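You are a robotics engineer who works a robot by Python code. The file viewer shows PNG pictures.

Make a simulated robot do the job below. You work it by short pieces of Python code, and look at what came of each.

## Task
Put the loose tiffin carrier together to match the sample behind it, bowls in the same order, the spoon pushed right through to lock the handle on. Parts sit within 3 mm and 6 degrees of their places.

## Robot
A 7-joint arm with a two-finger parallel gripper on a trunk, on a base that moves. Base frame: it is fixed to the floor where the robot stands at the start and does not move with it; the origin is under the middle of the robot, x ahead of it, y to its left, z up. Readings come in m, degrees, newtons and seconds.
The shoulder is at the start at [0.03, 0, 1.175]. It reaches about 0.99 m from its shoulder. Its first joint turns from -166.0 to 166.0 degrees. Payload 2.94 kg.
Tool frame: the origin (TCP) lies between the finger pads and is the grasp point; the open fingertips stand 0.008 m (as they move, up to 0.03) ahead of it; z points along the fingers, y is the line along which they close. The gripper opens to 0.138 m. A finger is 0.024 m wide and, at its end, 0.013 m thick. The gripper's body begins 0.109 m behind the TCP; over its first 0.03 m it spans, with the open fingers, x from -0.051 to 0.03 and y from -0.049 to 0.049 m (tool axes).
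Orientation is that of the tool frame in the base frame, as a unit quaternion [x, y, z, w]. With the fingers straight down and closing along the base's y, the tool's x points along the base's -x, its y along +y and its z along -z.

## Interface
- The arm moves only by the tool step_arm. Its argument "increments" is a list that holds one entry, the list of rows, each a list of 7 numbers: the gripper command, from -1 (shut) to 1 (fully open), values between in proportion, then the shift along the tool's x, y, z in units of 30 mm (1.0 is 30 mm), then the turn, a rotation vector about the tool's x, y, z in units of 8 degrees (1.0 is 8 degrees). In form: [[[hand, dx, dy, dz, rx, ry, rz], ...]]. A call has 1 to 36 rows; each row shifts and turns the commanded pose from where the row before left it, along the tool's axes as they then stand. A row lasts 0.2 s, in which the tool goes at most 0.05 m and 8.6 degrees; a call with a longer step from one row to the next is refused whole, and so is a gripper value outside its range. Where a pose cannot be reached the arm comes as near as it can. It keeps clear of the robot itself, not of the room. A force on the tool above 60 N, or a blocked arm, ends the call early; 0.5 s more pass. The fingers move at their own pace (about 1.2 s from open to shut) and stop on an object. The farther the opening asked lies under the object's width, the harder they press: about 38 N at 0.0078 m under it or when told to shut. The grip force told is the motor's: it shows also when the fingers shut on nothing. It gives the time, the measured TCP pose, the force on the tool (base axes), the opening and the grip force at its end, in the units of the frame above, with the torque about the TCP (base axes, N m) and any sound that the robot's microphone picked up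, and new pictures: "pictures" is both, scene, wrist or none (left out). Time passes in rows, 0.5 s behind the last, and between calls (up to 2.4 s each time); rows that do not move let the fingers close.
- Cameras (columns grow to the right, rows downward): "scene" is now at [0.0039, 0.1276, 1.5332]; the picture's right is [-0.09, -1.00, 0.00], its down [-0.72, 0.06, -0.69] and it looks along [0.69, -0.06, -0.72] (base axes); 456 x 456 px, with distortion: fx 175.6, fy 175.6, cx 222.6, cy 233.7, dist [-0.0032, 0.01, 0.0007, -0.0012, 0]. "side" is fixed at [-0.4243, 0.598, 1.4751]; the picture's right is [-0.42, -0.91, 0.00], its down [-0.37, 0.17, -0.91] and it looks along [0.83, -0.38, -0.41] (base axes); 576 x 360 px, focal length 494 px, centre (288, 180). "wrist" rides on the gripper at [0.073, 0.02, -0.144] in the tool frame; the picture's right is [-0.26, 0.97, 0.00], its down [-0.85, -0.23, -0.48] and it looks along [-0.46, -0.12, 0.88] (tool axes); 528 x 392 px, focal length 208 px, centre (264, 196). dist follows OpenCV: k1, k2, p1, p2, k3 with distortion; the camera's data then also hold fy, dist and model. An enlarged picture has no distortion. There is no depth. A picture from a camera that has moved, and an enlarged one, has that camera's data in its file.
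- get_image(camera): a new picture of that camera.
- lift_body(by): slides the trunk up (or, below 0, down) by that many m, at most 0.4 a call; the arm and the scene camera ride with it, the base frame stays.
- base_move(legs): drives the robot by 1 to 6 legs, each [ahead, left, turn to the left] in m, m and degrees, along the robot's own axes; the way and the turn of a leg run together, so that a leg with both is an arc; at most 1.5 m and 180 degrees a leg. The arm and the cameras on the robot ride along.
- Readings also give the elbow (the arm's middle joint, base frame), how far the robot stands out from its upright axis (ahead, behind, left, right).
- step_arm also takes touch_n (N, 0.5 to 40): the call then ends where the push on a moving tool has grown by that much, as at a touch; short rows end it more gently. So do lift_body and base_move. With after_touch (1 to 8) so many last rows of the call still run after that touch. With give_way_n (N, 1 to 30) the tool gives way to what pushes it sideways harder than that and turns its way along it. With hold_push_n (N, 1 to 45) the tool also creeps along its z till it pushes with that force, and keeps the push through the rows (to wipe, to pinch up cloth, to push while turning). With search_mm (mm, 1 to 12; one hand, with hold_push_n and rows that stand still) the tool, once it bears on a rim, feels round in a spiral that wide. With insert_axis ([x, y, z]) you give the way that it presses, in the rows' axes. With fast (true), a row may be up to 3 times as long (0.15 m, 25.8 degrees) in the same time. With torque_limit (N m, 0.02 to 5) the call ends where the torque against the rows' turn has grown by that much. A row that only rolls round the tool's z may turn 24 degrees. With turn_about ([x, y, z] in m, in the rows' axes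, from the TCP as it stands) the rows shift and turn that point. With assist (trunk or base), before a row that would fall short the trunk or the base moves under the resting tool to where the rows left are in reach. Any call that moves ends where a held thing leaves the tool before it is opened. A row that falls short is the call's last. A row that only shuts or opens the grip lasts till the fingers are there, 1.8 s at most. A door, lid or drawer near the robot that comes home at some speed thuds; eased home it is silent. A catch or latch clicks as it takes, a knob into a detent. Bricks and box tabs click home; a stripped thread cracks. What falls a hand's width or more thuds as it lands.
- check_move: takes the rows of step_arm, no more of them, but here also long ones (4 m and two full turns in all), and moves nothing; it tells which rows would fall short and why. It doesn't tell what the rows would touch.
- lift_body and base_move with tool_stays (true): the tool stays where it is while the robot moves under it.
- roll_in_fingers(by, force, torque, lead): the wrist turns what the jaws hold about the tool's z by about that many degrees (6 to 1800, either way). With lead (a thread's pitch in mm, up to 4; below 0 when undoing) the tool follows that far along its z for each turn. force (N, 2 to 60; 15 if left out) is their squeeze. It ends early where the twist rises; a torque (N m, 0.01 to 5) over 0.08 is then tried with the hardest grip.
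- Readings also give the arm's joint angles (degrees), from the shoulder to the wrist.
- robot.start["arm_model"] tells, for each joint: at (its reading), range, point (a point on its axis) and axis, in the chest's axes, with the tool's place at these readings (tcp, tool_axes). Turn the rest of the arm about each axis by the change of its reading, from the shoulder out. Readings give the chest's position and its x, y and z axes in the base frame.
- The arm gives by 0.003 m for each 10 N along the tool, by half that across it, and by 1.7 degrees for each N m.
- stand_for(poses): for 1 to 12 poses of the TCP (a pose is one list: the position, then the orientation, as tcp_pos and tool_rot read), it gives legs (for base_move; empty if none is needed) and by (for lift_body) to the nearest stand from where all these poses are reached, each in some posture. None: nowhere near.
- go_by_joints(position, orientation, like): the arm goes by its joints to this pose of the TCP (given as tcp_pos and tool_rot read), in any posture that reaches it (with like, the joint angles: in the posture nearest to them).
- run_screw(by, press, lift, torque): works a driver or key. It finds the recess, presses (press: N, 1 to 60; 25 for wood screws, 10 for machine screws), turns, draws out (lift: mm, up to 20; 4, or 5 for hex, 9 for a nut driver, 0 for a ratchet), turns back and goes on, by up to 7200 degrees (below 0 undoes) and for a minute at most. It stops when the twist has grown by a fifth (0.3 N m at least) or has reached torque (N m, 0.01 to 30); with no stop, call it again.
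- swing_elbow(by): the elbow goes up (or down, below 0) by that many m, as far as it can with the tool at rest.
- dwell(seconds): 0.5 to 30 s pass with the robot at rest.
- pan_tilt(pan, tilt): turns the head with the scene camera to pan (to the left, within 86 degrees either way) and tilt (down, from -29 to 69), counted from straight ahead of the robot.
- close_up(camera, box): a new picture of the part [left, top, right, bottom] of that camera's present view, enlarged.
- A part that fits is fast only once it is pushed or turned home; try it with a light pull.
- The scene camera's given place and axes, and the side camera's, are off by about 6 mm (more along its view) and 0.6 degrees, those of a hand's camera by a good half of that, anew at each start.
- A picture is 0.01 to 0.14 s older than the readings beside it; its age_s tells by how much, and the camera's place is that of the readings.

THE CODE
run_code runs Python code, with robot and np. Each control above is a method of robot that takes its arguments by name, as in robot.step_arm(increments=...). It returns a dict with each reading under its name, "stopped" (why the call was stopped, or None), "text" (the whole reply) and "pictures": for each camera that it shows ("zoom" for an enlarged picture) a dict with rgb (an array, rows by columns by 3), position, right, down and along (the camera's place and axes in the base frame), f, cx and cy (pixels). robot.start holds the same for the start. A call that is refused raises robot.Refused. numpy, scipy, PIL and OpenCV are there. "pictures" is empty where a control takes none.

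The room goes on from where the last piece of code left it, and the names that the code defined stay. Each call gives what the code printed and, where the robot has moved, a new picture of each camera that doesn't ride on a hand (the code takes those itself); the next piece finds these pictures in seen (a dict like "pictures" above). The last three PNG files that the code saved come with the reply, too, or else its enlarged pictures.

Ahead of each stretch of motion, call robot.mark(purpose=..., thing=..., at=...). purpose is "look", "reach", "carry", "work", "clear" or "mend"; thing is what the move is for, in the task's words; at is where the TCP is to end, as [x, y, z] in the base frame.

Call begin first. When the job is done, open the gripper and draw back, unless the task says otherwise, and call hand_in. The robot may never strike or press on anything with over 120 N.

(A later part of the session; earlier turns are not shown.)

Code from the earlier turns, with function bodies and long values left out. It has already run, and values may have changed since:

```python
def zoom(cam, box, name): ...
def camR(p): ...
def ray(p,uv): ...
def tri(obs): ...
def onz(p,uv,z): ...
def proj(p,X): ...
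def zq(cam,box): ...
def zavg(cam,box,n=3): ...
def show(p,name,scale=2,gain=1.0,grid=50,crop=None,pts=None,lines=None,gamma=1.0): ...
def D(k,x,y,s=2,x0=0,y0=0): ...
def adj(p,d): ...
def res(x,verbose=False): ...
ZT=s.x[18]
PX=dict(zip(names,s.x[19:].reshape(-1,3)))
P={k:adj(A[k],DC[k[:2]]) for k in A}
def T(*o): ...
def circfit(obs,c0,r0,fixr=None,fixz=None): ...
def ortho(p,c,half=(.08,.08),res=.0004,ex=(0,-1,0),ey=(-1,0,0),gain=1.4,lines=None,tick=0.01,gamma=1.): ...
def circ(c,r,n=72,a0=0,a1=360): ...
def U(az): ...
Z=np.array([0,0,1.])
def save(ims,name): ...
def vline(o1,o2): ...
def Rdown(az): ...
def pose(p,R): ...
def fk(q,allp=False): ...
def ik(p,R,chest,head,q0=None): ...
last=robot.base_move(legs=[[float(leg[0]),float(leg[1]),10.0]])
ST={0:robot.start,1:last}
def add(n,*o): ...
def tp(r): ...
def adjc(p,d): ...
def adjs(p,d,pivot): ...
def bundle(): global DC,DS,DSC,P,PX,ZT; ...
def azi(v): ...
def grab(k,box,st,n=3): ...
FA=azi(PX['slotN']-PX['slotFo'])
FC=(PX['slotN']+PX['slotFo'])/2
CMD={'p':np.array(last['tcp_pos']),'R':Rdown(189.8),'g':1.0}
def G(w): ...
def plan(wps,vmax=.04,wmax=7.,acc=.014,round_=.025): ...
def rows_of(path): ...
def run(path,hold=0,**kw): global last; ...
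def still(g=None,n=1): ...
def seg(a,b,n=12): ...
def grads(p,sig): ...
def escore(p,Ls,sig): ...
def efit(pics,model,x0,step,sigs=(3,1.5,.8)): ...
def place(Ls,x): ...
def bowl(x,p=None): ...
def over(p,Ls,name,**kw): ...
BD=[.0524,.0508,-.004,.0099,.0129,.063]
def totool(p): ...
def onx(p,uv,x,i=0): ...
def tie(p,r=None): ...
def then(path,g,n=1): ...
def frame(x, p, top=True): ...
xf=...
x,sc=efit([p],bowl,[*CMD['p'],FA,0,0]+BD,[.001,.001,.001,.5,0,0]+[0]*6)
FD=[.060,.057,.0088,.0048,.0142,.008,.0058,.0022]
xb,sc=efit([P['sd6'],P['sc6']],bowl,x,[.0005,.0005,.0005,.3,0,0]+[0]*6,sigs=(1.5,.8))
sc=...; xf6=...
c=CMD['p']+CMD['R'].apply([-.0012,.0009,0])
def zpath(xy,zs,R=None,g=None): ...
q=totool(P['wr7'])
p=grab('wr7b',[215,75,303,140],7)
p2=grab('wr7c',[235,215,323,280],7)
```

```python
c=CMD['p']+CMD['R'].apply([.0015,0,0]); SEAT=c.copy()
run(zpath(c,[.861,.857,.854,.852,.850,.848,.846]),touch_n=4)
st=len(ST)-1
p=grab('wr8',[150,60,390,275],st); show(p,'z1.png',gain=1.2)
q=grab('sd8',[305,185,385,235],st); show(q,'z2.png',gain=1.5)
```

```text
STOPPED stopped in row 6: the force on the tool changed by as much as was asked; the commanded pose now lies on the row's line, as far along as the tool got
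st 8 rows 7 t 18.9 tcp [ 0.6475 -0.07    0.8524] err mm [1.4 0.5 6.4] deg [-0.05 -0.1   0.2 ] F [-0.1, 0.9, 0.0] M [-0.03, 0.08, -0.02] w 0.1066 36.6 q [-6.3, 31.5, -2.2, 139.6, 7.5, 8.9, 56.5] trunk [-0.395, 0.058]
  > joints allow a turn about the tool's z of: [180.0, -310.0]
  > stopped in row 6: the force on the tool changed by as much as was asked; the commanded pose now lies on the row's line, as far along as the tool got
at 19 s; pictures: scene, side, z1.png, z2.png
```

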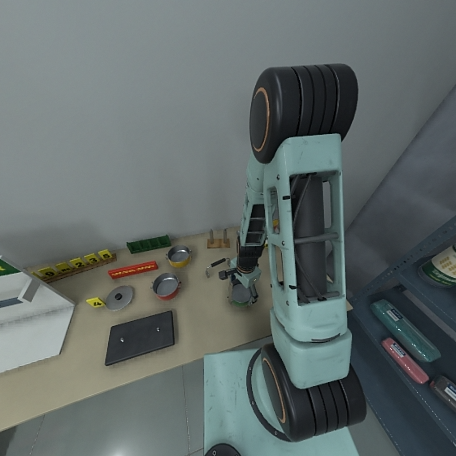

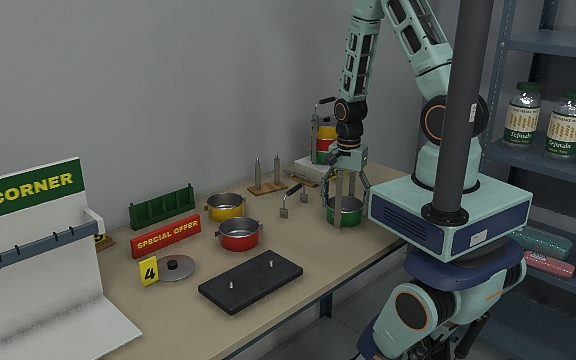

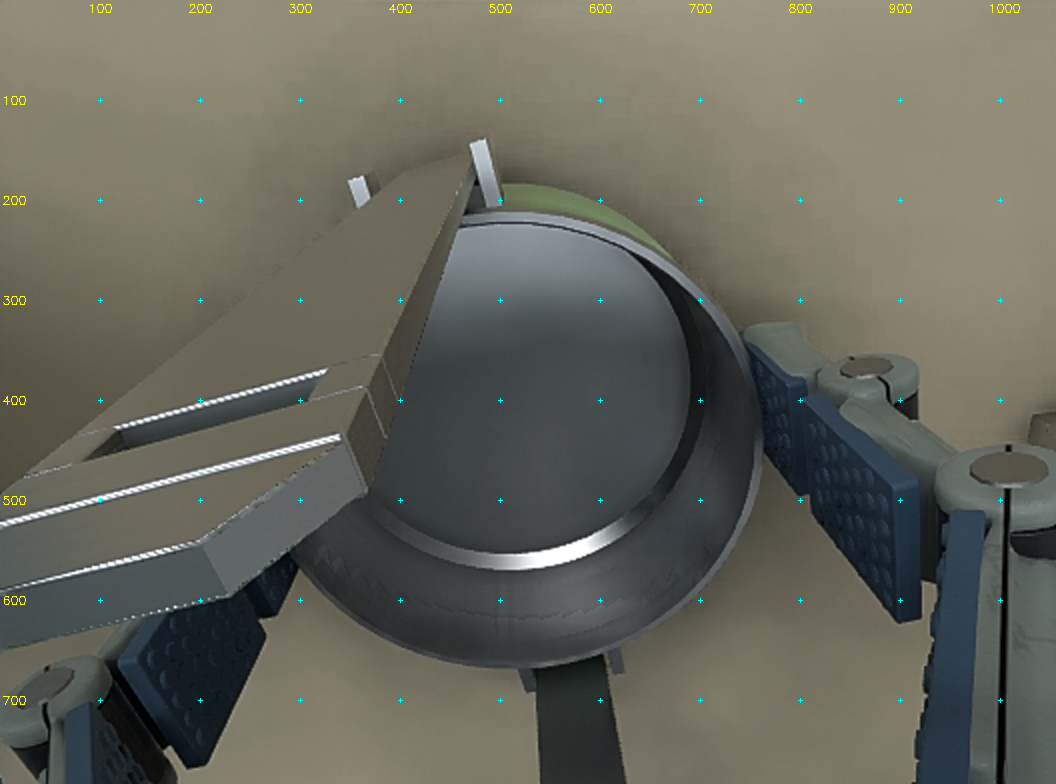

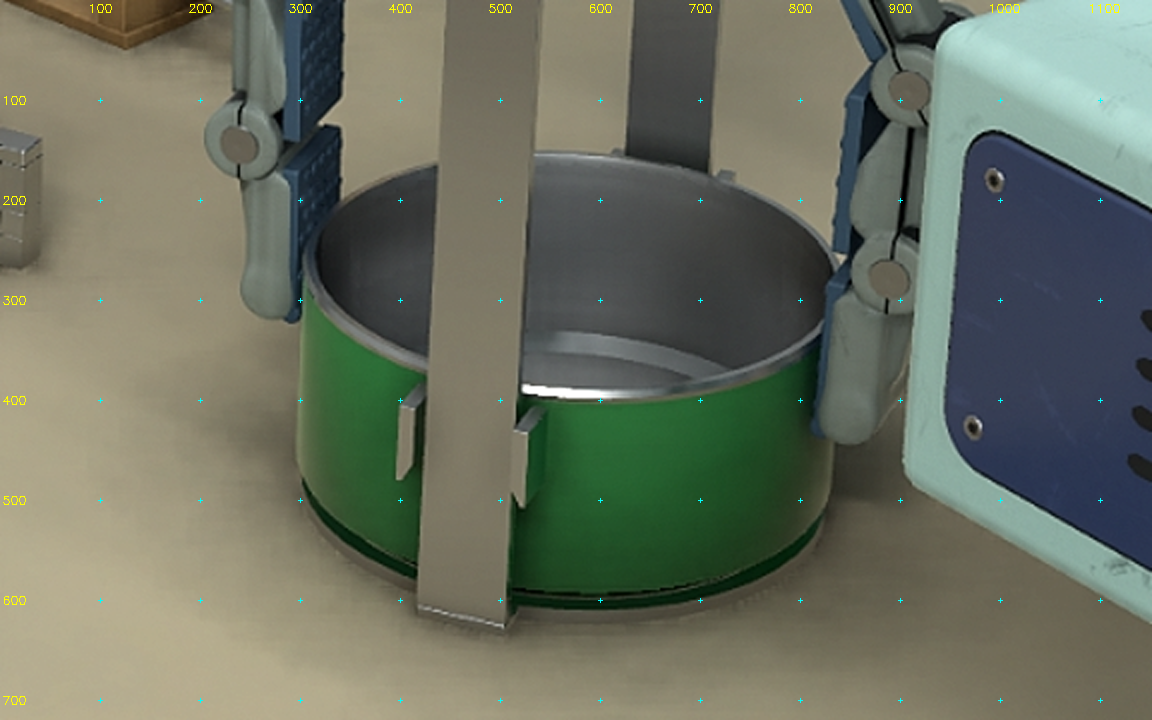

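```python
CMD['p']=np.array([SEAT[0],SEAT[1],.8515])
a=grab('sc8',[140,238,210,308],8); b=grab('sd8l',[185,185,290,255],8)
XB={}
for n,x0 in(('red',[.648,.245,.848,95]),('yellow',[.809,.231,.848,105])):
    x,sc=efit([a,b],bowl,x0+[0,0]+BD,[.001,.001,0,1,0,0]+[0]*6); print(n,x[:4],sc); XB[n]=x
over(a,bowl(XB['red'])+bowl(XB['yellow']),'z1.png',gain=1.4); over(b,bowl(XB['red'])+bowl(XB['yellow']),'z2.png',gain=1.4)
```

```text
red [ 0.6481  0.2446  0.848  94.6866] 1.3888142386677456
yellow [  0.8074   0.2305   0.848  105.3382] 1.365253108973766
at 19 s; pictures: z1.png, z2.png
```

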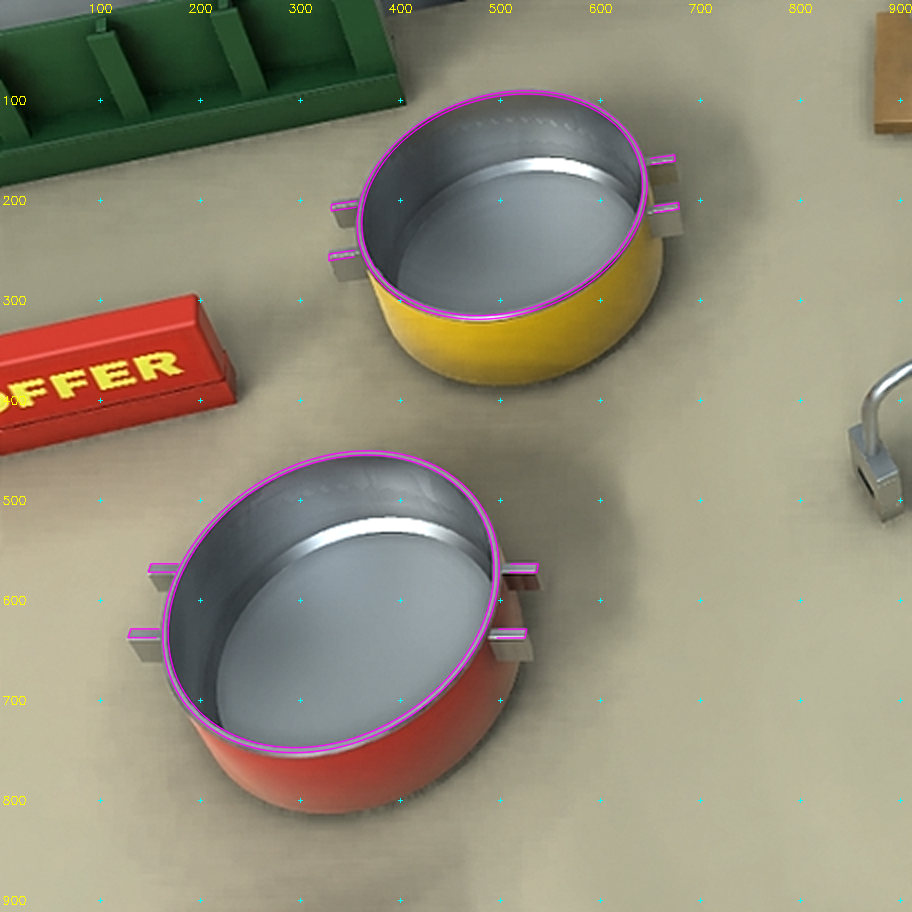

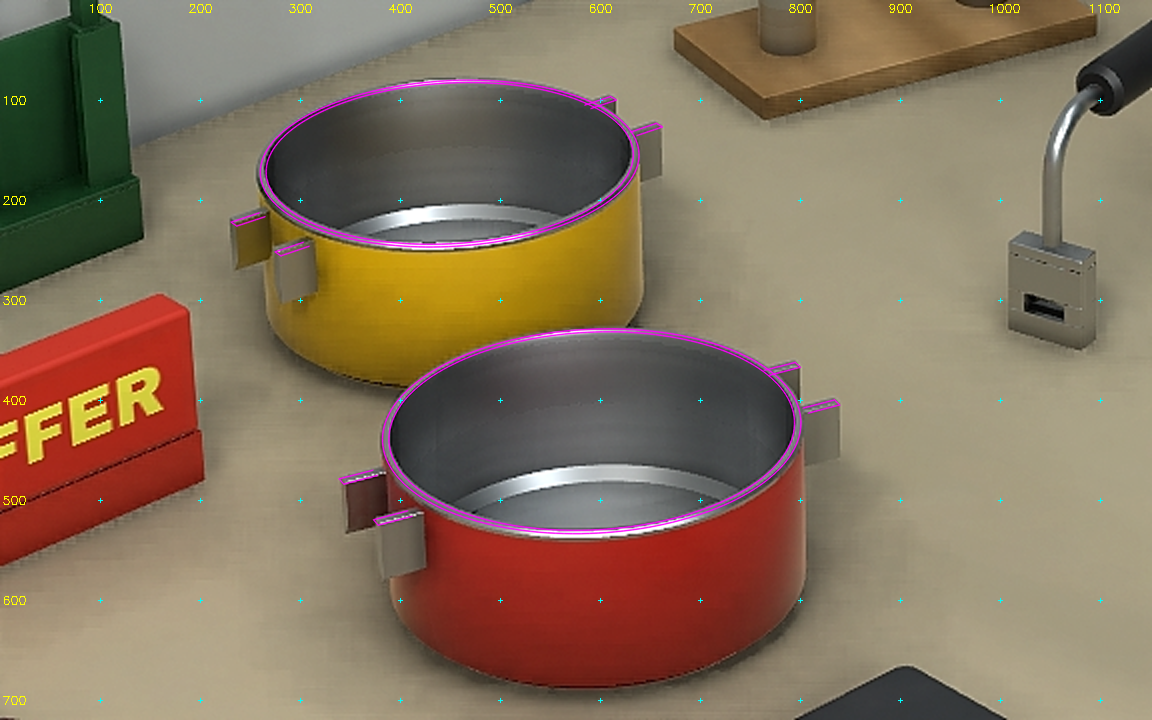

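```python
def release(thing,w,z):
    c=CMD['p'].copy(); robot.mark(purpose='clear',thing=thing,at=[float(c[0]),float(c[1]),z])
    CMD['g']=G(w); return run(still()+plan([([c[0],c[1],z],None,None)],vmax=.045))
release('green bowl',.124,1.0)
p=grab('wr9',[100,0,440,252],len(ST)-1)
xr=XB['red']; robot.mark(purpose='reach',thing='red bowl',at=[float(xr[0]),float(xr[1]),.848])
c=CMD['p']
run(plan([([c[0],c[1]+.03,1.015],None,None),([c[0],.07,1.015],Rdown(115),None),([xr[0],xr[1],.94],Rdown(xr[3]),None),([xr[0],xr[1],.882],None,None)],round_=.018,acc=.011))
st=len(ST)-1
p=grab('wr10',[150,90,390,270],st)
x,sc=efit([p],bowl,xr,[.001,.001,.001,.5,0,0]+[0]*6); print(x[:4],sc,CMD['R'].inv().apply(x[:3]-CMD['p']))
over(p,bowl(x),'z1.png',gain=1.2)
a=grab('sc10',[213,258,273,318],st); b=grab('sd10',[305,150,385,232],st)
xg,sc=efit([a,b],bowl,[*xf6[:2],.851,130,0,0]+BD,[.001,.001,.001,1,0,0]+[0]*6); print('green',xg[:4],sc)
xf10,sc=efit([a,b],frame,xf6,[.0003]*3+[.2,0,0]+[0]*8,sigs=(1.5,.8)); print('frame',xf10[:4],sc)
over(a,bowl(xg)+frame(xf10,a),'z2.png',gain=1.4)
over(P['wr9'],bowl(xg)+frame(xf10,P['wr9']),'z3.png',gain=1.2)
```

```text
st 9 rows 8 t 21.4 tcp [ 0.6457 -0.0705  1.0011] err mm [-0.4  0.   1.1] deg [-0.05 -0.1   0.2 ] F [0.0, 0.3, 0.1] M [-0.02, 0.01, -0.03] w 0.1233 0.0 q [-12.9, 4.8, -8.7, 137.9, 1.2, 37.2, 62.8] trunk [-0.395, 0.058]
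  > joints allow a turn about the tool's z of: [110.0, -240.0]
st 10 rows 13 t 24.4 tcp [0.6493 0.2464 0.8813] err mm [ 1.2  1.8 -0.7] deg [-0.16 -0.01  0.26] F [-0.5, -1.0, 0.1] M [0.01, 0.0, -0.02] w 0.1233 0.0 q [-44.8, 41.6, -2.6, 103.6, 2.9, 35.0, 135.4] trunk [-0.395, 0.058]
  > joints allow a turn about the tool's z of: [80.0, -360.0]
[ 0.6471  0.2446  0.848  94.6687] 1.533964057550088 [ 0.     -0.0009  0.034 ]
green [  0.6627  -0.0804   0.8422 130.8341] 0.7443308662943272
frame [  0.6445  -0.0698   0.9597 130.314 ] 0.9507546004728804
at 24 s; pictures: scene, side, z1.png, z2.png, z3.png
```

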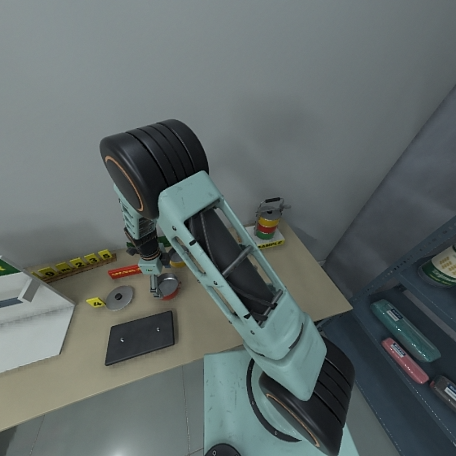

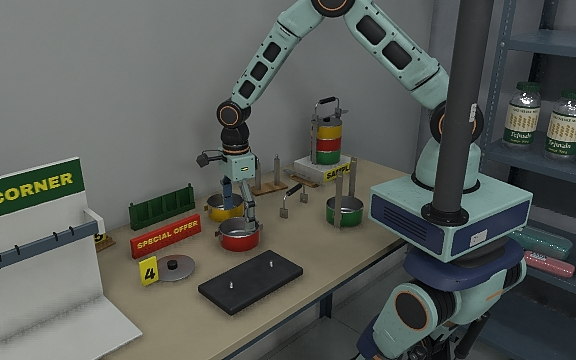

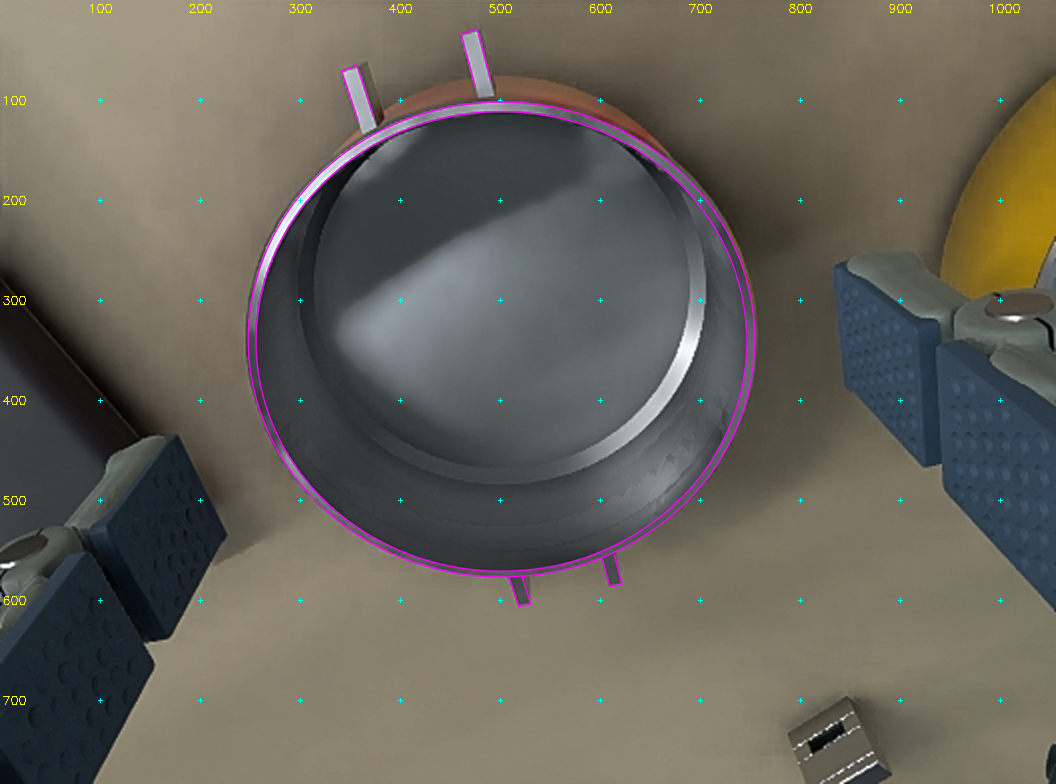

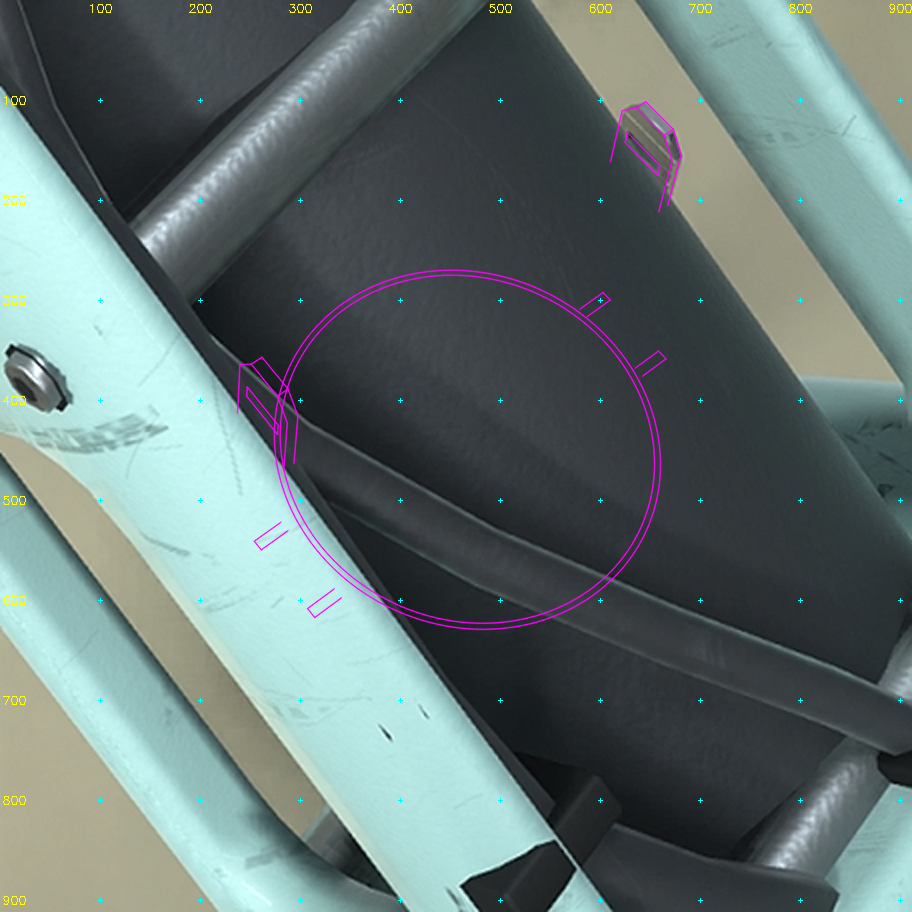

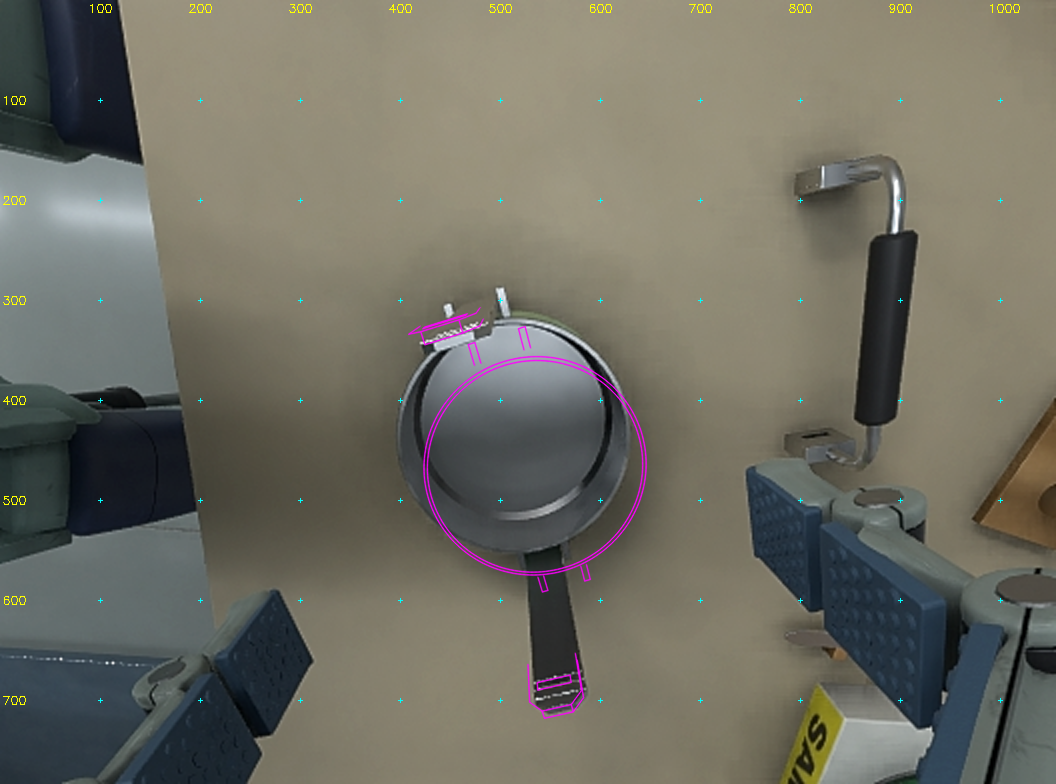

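```python
xg,sc=efit([P['wr9']],bowl,[*xf6[:2],.851,130,0,0]+BD,[.001,.001,.001,1,0,0]+[0]*6,sigs=(1.5,.8)); print('green',xg[:4],sc)
xf9,sc=efit([P['wr9']],frame,xf6,[.0005,.0005,0,.2,0,0]+[0]*8,sigs=(1.5,.8)); print('frame',xf9[:4],sc)
over(P['wr9'],bowl(xg)+frame(xf9,P['wr9']),'z3.png',gain=1.2,scale=3,crop=[170,120,350,380])
def grip_bowl(x,name):
    tg=x[:3]-.0007*U(x[3])-.0002*U(x[3]-90); tg[2]=.848
    run(then(plan([(tg,Rdown(x[3]),None)],acc=.008),G(.098),1))
    st=len(ST)-1; p=grab('wr%d'%st,[150,75,390,275],st)
    y,sc=efit([p],bowl,[*tg[:2],.847,x[3],0,0]+BD,[.001,.001,.001,.5,0,0]+[0]*6); off=CMD['R'].inv().apply(y[:3]-CMD['p']); print('in hand',off,y[3]-x[3],sc)
    return off,y[3]-x[3]
off,da=grip_bowl(x,'red')
assert last['gripper_force']>25 and np.abs(off).max()<.003
f=SEAT+Rdown(FA).apply(np.array([.0007,.0002,0])-off)
robot.mark(purpose='carry',thing='red bowl',at=[float(f[0]),float(f[1]),0.895])
c=CMD['p']
run(plan([([c[0],c[1]-.005,.92],None,None),([.647,.10,1.045],Rdown(118),None),([f[0],f[1],1.045],Rdown(FA-da),None),([f[0],f[1],1.027],None,None)],round_=.018,acc=.011))
def check_above():
    st=len(ST)-1
    p=grab('wr%d'%st,[150,75,390,275],st)
    x,sc=efit([p],bowl,[*CMD['p'],FA,0,0]+BD,[.001,.001,.001,.5,0,0]+[0]*6); print('bowl wr',x[:4],sc,CMD['R'].inv().apply(x[:3]-CMD['p']))
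    b=grab('sd%d'%st,[310,115,390,185],st); a=grab('sc%d'%st,[215,245,275,305],st)
    xb,sc=efit([a,b],bowl,x,[.0005,.0005,.0005,.3,0,0]+[0]*6,sigs=(1.5,.8)); print('bowl ext',xb[:4],sc)
    p=grab('wr%db'%st,[215,70,303,135],st)
    save([ortho(p,[*x[:2],.9725]+.0585*U(FA),half=(.02,.02),res=.0001,ex=U(FA-90),ey=U(FA+180),tick=.005,gain=1.1),ortho(a,[*xb[:2],.9725]+.0585*U(FA),half=(.02,.02),res=.0001,ex=U(FA-90),ey=U(FA+180),tick=.005)],'z1.png')
    over(b,bowl(xb)+frame(xf6,b),'z2.png',gain=1.5)
check_above()
```

```text
green [  0.6469  -0.0718   0.8495 129.4492] 1.2461002064246331
frame [  0.6475  -0.0707   0.9586 129.8358] 1.3496768408036224
st 11 rows 5 t 26.2 tcp [0.6489 0.2448 0.8465] err mm [ 1.9  0.9 -1.5] deg [-0.17  0.16 -0.21] F [0.1, 0.4, 0.5] M [0.02, 0.08, -0.03] w 0.1065 31.0 q [-44.9, 45.6, -2.6, 103.4, 3.5, 31.2, 135.4] trunk [-0.395, 0.058]
  > joints allow a turn about the tool's z of: [80.0, -360.0]
in hand [0.0008 0.0002 0.0001] 0.5078099912063294 1.586513886456222
st 12 rows 15 t 29.7 tcp [ 0.6469 -0.0716  1.0266] err mm [ 0.8 -1.  -0.4] deg [-0.1   0.05  0.09] F [0.2, -0.3, -1.6] M [-0.02, -0.01, -0.03] w 0.1065 30.6 q [-13.9, 1.6, -9.7, 136.1, 0.3, 42.4, 64.3] trunk [-0.395, 0.058]
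  > joints allow a turn about the tool's z of: [100.0, -230.0]
bowl wr [  0.6458  -0.0699   1.0268 129.9566] 1.5755929785751033 [0.0008 0.0002 0.0002]
bowl ext [  0.645   -0.0706   1.0268 130.0696] 1.1987629040651893
at 30 s; pictures: scene, side, z3.png, z1.png, z2.png
```

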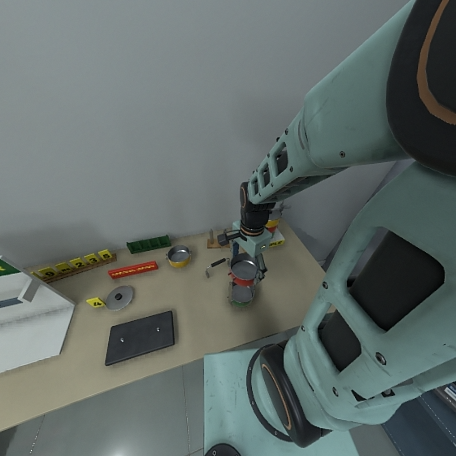

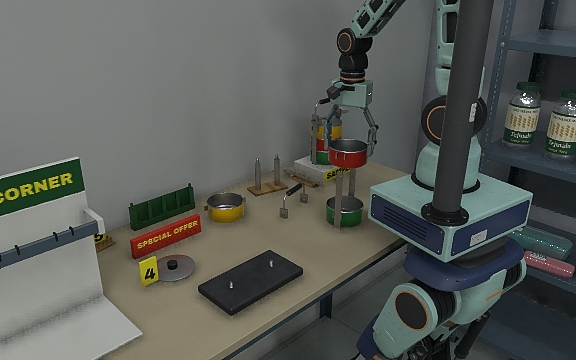

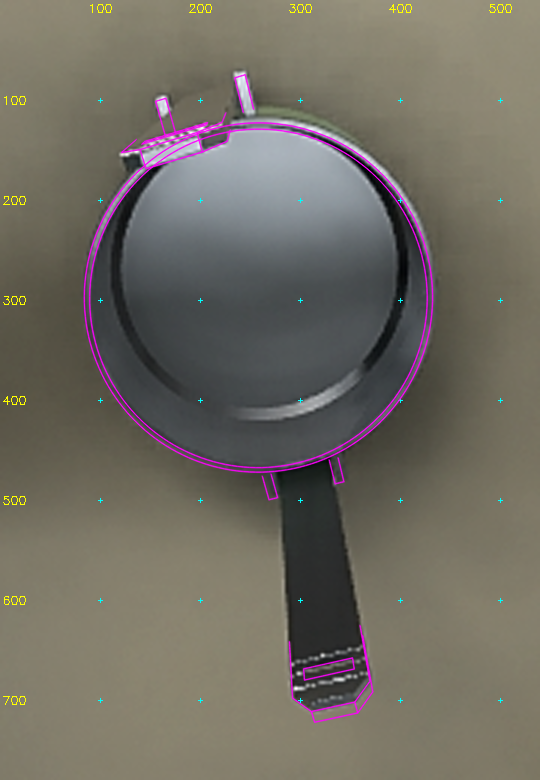

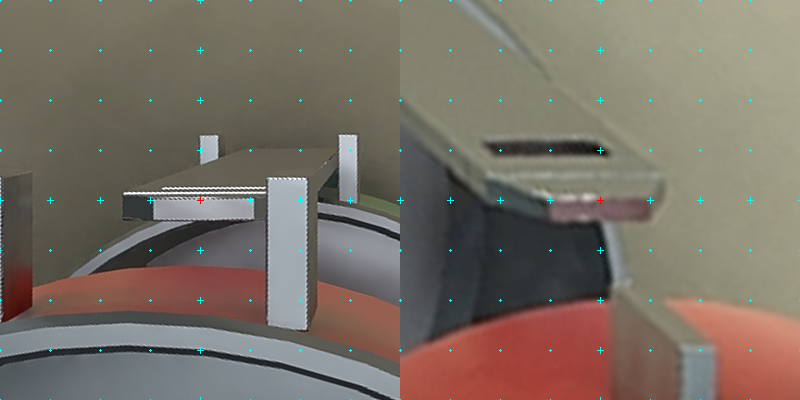

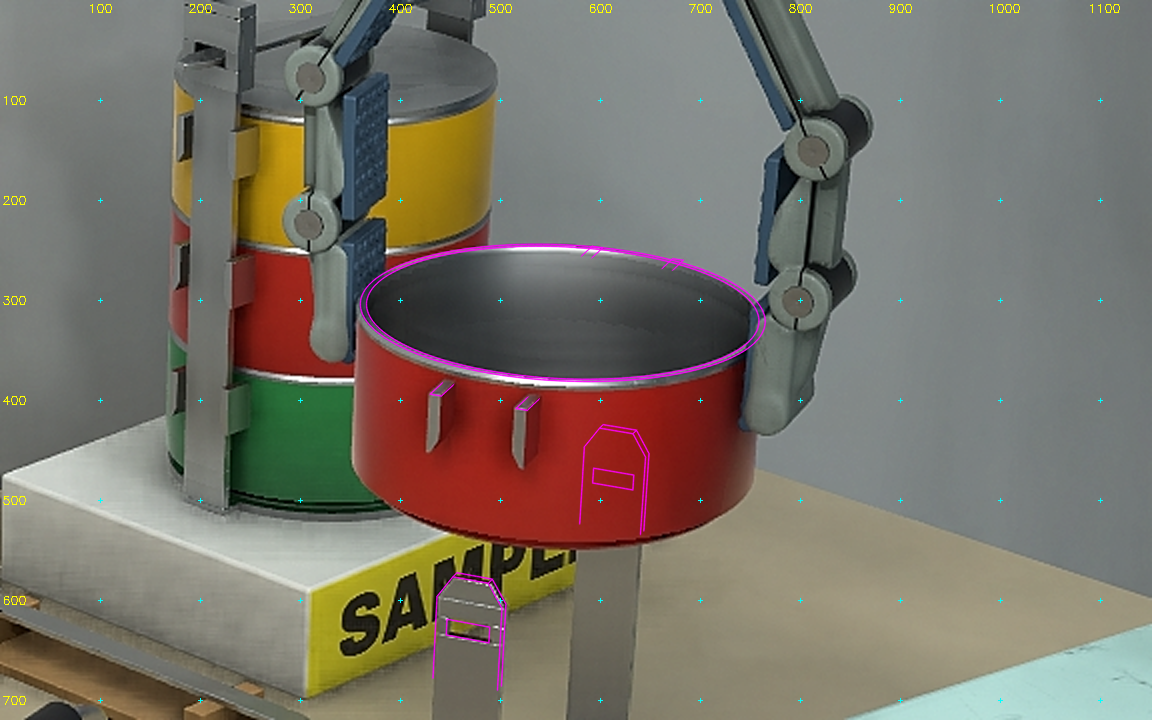

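```python
c=CMD['p'].copy()
run(zpath(c,[1.023,1.015,1.005,.995,.985,.972,.954,.933,.916,.907,.904]))
run(zpath(c,[.901,.898,.896,.894,.892,.890,.888]),touch_n=5)
st=len(ST)-1
CMD['p']=np.array([c[0],c[1],CMD['p'][2]])
p=grab('wr%d'%st,[150,60,390,275],st); show(p,'z1.png',gain=1.2)
q=grab('sd%d'%st,[305,175,385,232],st); show(q,'z2.png',gain=1.5)
# stack pitch from the sample
SC=np.array([.9885,-.1905,0])
ims=[]
for pp,cc,z0 in((P['sd_samp'],SC,PX['plT'][2]),(q,FC*[1,1,0],ZT)):
    d=pp['position']-cc; az=azi(d)+25
    ims.append(ortho(pp,cc+.0527*U(az)+Z*(z0+.07),half=(.03,.08),res=.0002,ex=U(az+90),ey=-Z,gain=1.6))
save(ims,'z3.png')
```

```text
st 13 rows 11 t 32.3 tcp [ 0.6463 -0.0698  0.9035] err mm [ 0.2  0.8 -0.5] deg [-0.15 -0.05 -0.16] F [-0.8, -0.8, -1.3] M [0.01, 0.0, 0.0] w 0.1065 30.4 q [-10.5, 21.6, -6.5, 140.4, 7.3, 18.3, 57.9] trunk [-0.395, 0.058]
  > joints allow a turn about the tool's z of: [170.0, -300.0]
STOPPED stopped in row 6: the force on the tool changed by as much as was asked; the commanded pose now lies on the row's line, as far along as the tool got
st 14 rows 7 t 34.0 tcp [ 0.6473 -0.0706  0.8952] err mm [1.2 0.  7.2] deg [-0.15 -0.05 -0.16] F [-0.2, -0.6, 0.3] M [-0.02, 0.01, 0.05] w 0.1065 30.7 q [-10.1, 23.3, -6.0, 140.3, 7.8, 16.7, 57.4] trunk [-0.396, 0.058]
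  > joints allow a turn about the tool's z of: [170.0, -300.0]
  > stopped in row 6: the force on the tool changed by as much as was asked; the commanded pose now lies on the row's line, as far along as the tool got
at 34 s; pictures: scene, side, z1.png, z2.png, z3.png
```

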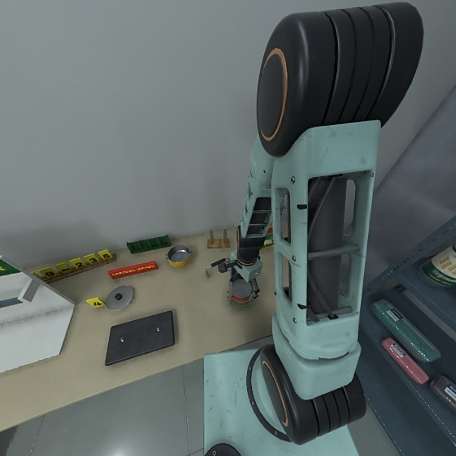

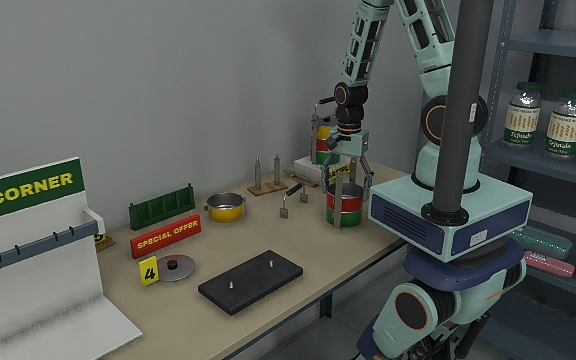

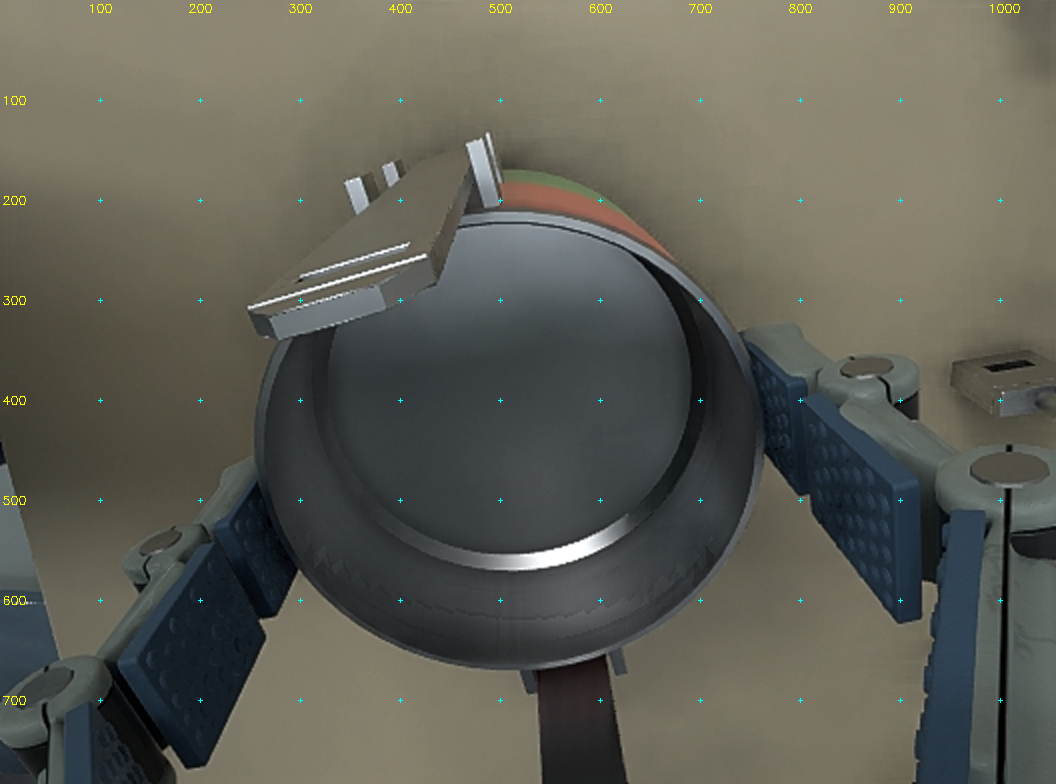

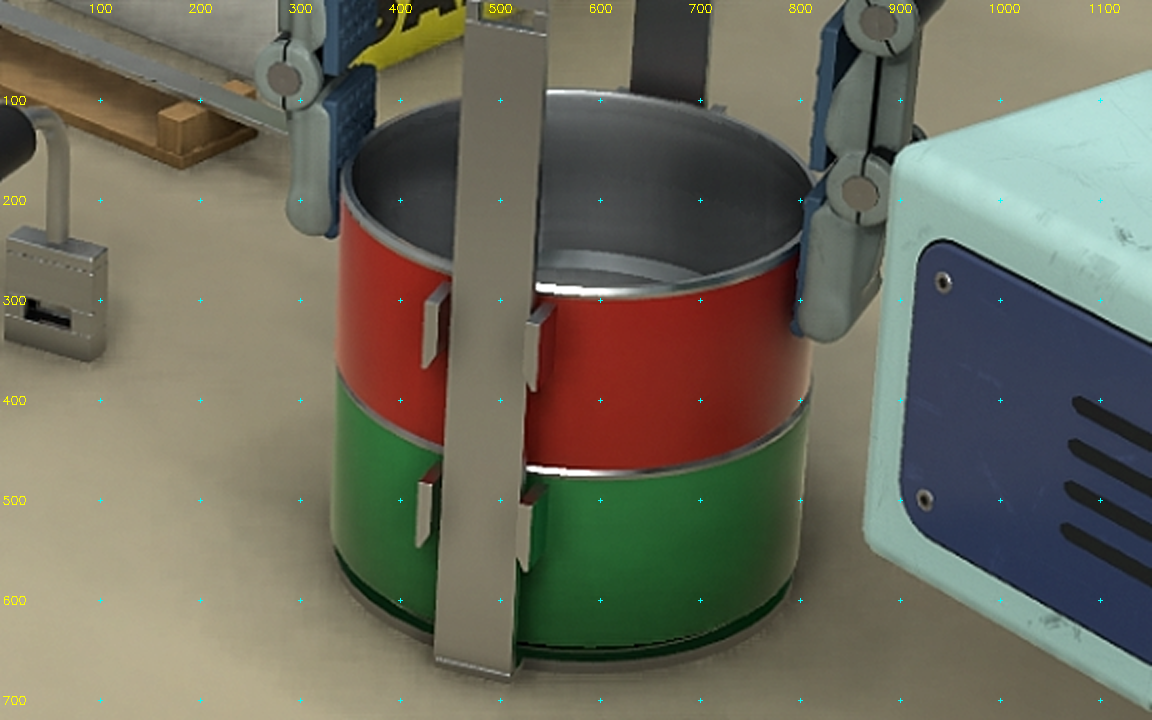

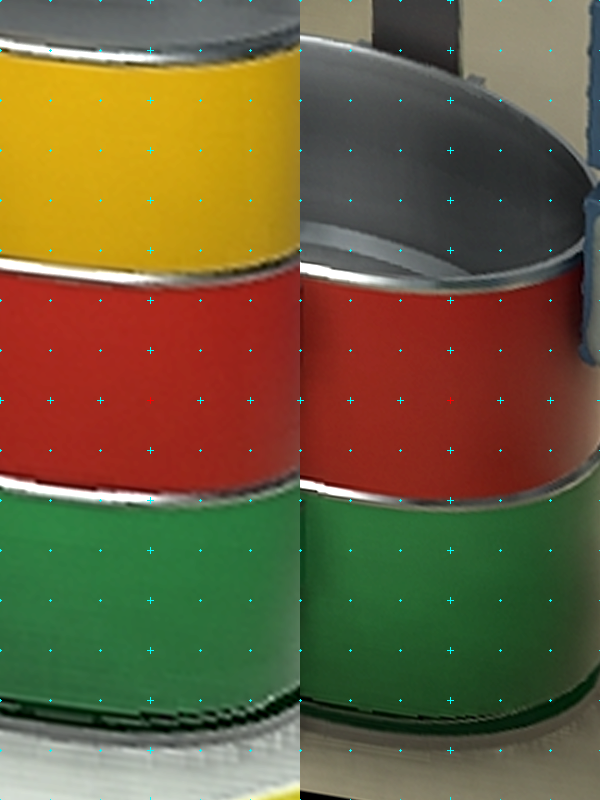

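```python
CMD['p'][2]=.8945
release('red bowl',.124,1.0)
p=grab('wr15',[100,0,440,252],len(ST)-1)
xr=XB['yellow']; robot.mark(purpose='reach',thing='yellow bowl',at=[float(xr[0]),float(xr[1]),.848])
c=CMD['p']
run(plan([([c[0]+.015,c[1]+.03,1.015],None,None),([.715,.06,1.015],Rdown(118),None),([xr[0],xr[1],.94],Rdown(xr[3]),None),([xr[0],xr[1],.882],None,None)],round_=.018,acc=.011))
st=len(ST)-1
p=grab('wr%d'%st,[150,90,390,270],st)
x,sc=efit([p],bowl,xr,[.001,.001,.001,.5,0,0]+[0]*6); print(x[:4],sc,CMD['R'].inv().apply(x[:3]-CMD['p']))
over(p,bowl(x),'z1.png',gain=1.2)
```

```text
st 15 rows 7 t 36.3 tcp [ 0.6465 -0.0701  1.0013] err mm [0.4 0.5 1.3] deg [-0.15 -0.05 -0.16] F [-0.2, 0.4, 0.7] M [0.0, -0.01, -0.02] w 0.1239 0.1 q [-14.6, 5.1, -10.4, 137.7, 1.3, 37.2, 63.5] trunk [-0.396, 0.058]
  > joints allow a turn about the tool's z of: [110.0, -240.0]
st 16 rows 14 t 39.5 tcp [0.808  0.2307 0.8816] err mm [ 0.6  0.2 -0.4] deg [ 0.05  0.25 -0.06] F [0.7, -0.3, -0.6] M [0.02, -0.05, -0.04] w 0.1239 0.1 q [-33.6, 53.6, -6.5, 78.8, 7.3, 48.2, 109.3] trunk [-0.396, 0.058]
  > joints allow a turn about the tool's z of: [90.0, -320.0]
[  0.809    0.2318   0.8489 104.8782] 1.612003399506429 [0.0008 0.0019 0.0331]
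at 40 s; pictures: scene, side, z1.png
```

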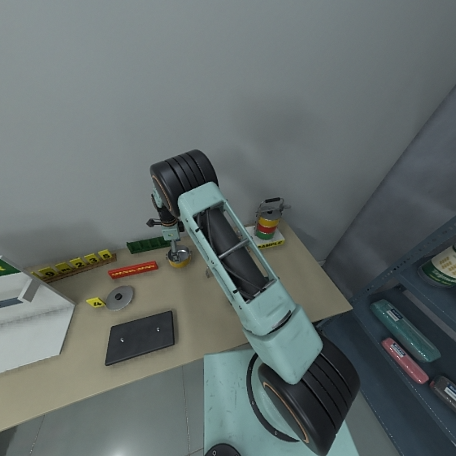

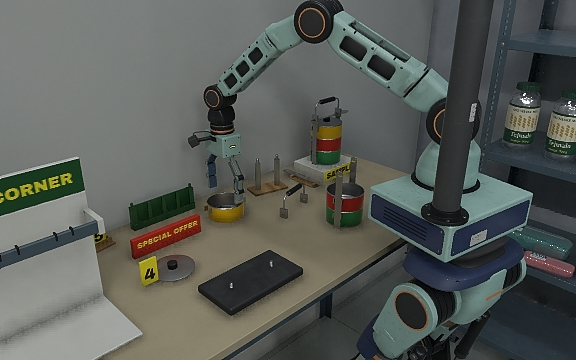

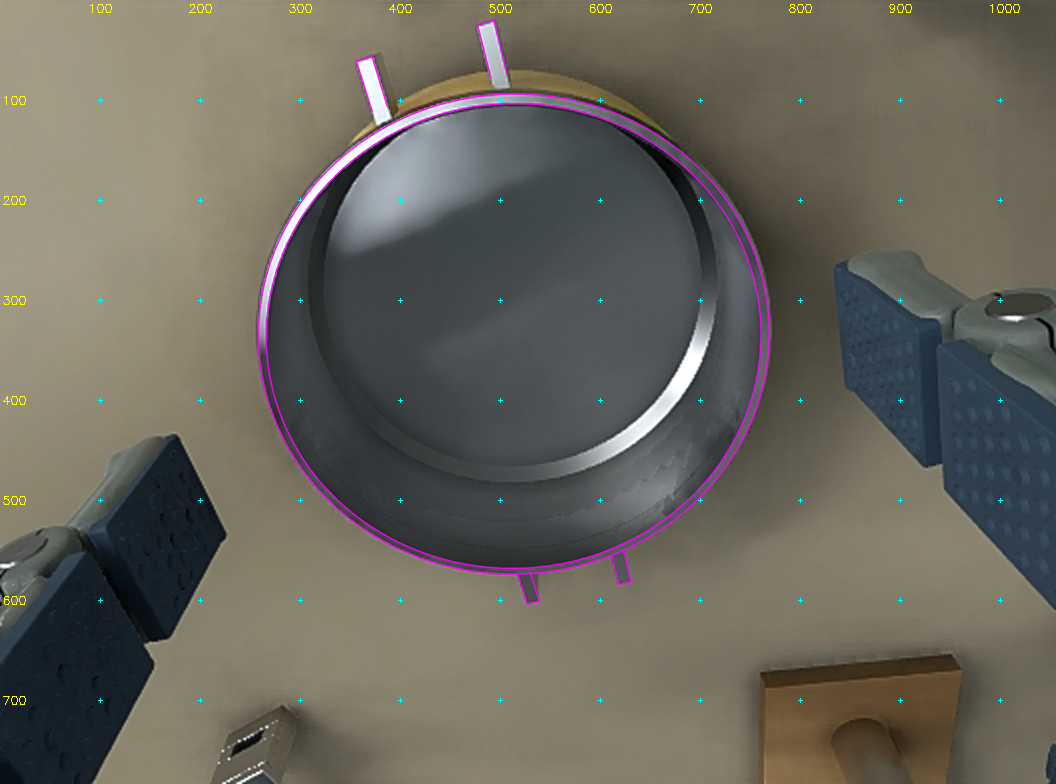

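```python
off,da=grip_bowl(x,'yellow')
assert last['gripper_force']>22 and np.abs(off).max()<.003
f=SEAT+Rdown(FA).apply(np.array([.0007,.0002,0])-off)
robot.mark(purpose='carry',thing='yellow bowl',at=[float(f[0]),float(f[1]),0.938])
c=CMD['p']
run(plan([([c[0]-.003,c[1]-.005,.93],None,None),([.73,.085,1.045],Rdown(120),None),([f[0],f[1],1.045],Rdown(FA-da),None),([f[0],f[1],1.027],None,None)],round_=.018,acc=.011))
check_above()
```

```text
st 17 rows 5 t 41.4 tcp [0.8093 0.2316 0.8484] err mm [0.3 0.5 0.4] deg [ 0.27 -0.21 -0.09] F [0.5, -0.5, 1.8] M [0.0, 0.03, -0.01] w 0.1065 30.4 q [-33.6, 57.1, -6.6, 78.0, 7.8, 45.1, 109.6] trunk [-0.396, 0.058]
  > joints allow a turn about the tool's z of: [90.0, -320.0]
in hand [0.001  0.0002 0.0008] 0.06456940388879673 1.7015337782303335
st 18 rows 16 t 45.1 tcp [ 0.6467 -0.0694  1.0273] err mm [0.5 1.4 0.3] deg [-0.2  -0.16  0.01] F [0.1, -0.1, -1.1] M [0.01, 0.01, -0.03] w 0.1065 30.1 q [-16.8, 1.4, -12.5, 136.2, 0.1, 42.4, 64.2] trunk [-0.396, 0.058]
  > joints allow a turn about the tool's z of: [100.0, -230.0]
bowl wr [  0.6458  -0.0698   1.0262 129.9609] 1.5760830442986906 [0.0011 0.0003 0.0008]
bowl ext [  0.642   -0.0679   1.028  130.322 ] 1.1626562555678537
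at 45 s; pictures: scene, side, z1.png, z2.png
```

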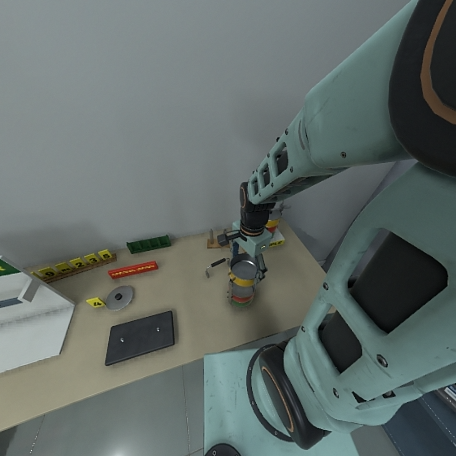

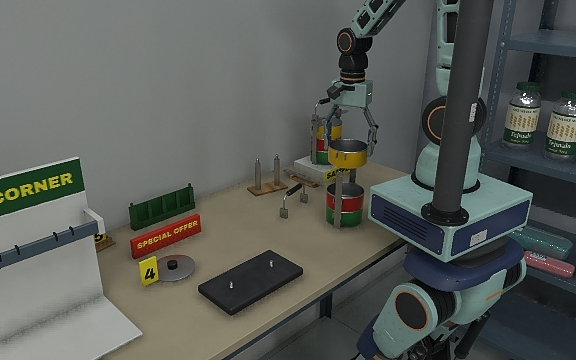

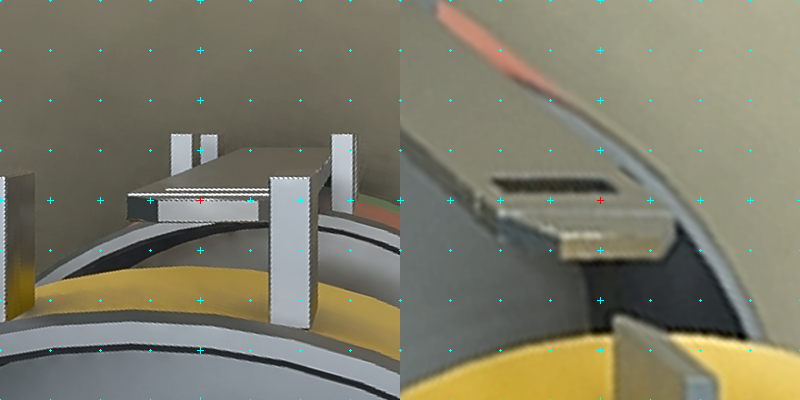

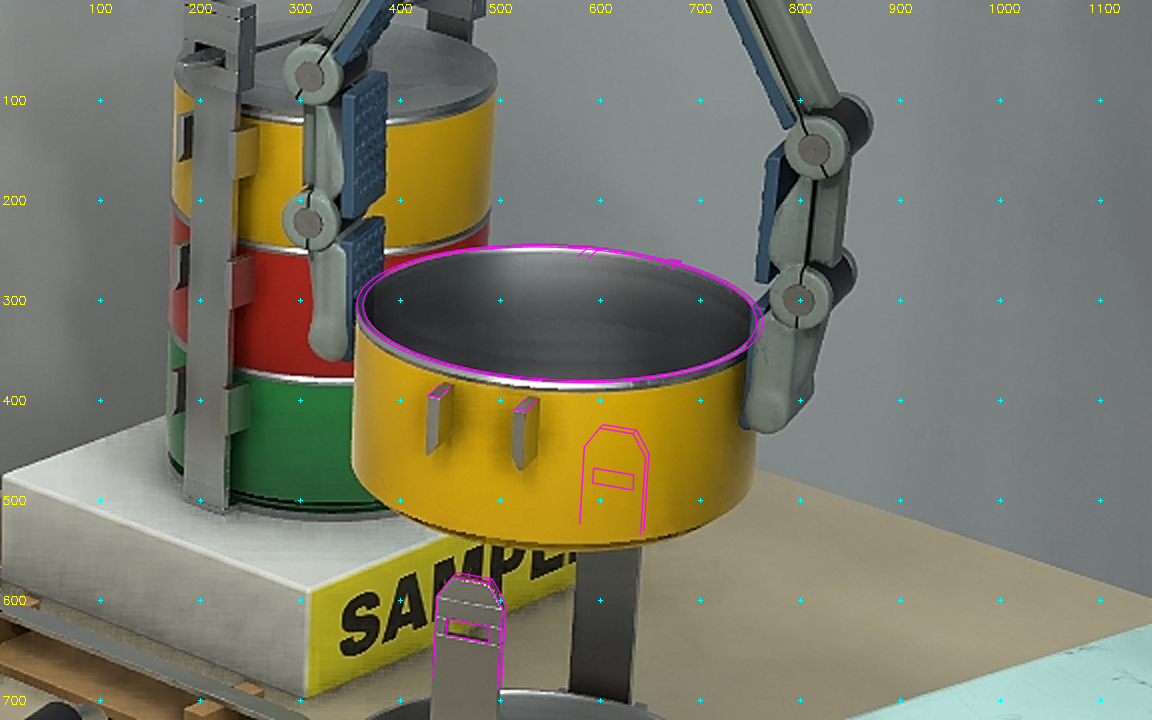

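```python
c=CMD['p']+CMD['R'].apply([-.0003,.0005,0])
run(zpath(c,[1.023,1.015,1.005,.995,.985,.973,.961,.952,.948]))
run(zpath(c,[.945,.942,.940,.938,.936,.934,.932]),touch_n=5)
st=len(ST)-1
CMD['p']=np.array([c[0],c[1],CMD['p'][2]])
p=grab('wr%d'%st,[150,60,390,275],st); show(p,'z1.png',gain=1.2)
q=grab('sd%d'%st,[305,160,385,232],st)
ims=[]
for pp,cc,z0 in((P['sd_samp'],SC,PX['plT'][2]),(q,FC*[1,1,0],ZT)):
    d=pp['position']-cc; az=azi(d)+25
    ims.append(ortho(pp,cc+.0527*U(az)+Z*(z0+.07),half=(.05,.08),res=.0002,ex=U(az+90),ey=-Z,gain=1.6))
save(ims,'z2.png')
a=grab('sc_lid',[85,270,145,325],st); b=grab('sd_lid',[132,245,202,290],st); print(PX['knob'])
save([[ortho(pp,[*PX['knob'][:2],z],half=(.06,.06),res=.0003) for pp in(a,b)] for z in(PX['knob'][2],PX['knob'][2]-.0135)],'z3.png')
```

```text
st 19 rows 9 t 47.2 tcp [ 0.6474 -0.0709  0.9511] err mm [ 0.6 -0.2  3.1] deg [-0.15 -0.31  0.01] F [-1.2, -0.6, -0.7] M [0.0, 0.01, 0.04] w 0.1065 30.5 q [-15.0, 13.5, -11.2, 139.7, 5.3, 27.0, 59.3] trunk [-0.396, 0.058]
  > joints allow a turn about the tool's z of: [170.0, -300.0]
STOPPED stopped in row 6: the force on the tool changed by as much as was asked; the commanded pose now lies on the row's line, as far along as the tool got
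st 20 rows 7 t 48.9 tcp [ 0.6484 -0.0699  0.9413] err mm [1.6 0.8 9.3] deg [ 0.01 -0.26 -0.25] F [0.2, -1.0, 1.9] M [0.08, 0.0, 0.04] w 0.1065 30.4 q [-14.3, 15.2, -10.6, 140.0, 6.4, 25.0, 58.2] trunk [-0.396, 0.058]
  > joints allow a turn about the tool's z of: [170.0, -300.0]
  > stopped in row 6: the force on the tool changed by as much as was asked; the commanded pose now lies on the row's line, as far along as the tool got
[0.5918 0.4325 0.8222]
at 49 s; pictures: scene, side, z1.png, z2.png, z3.png
```

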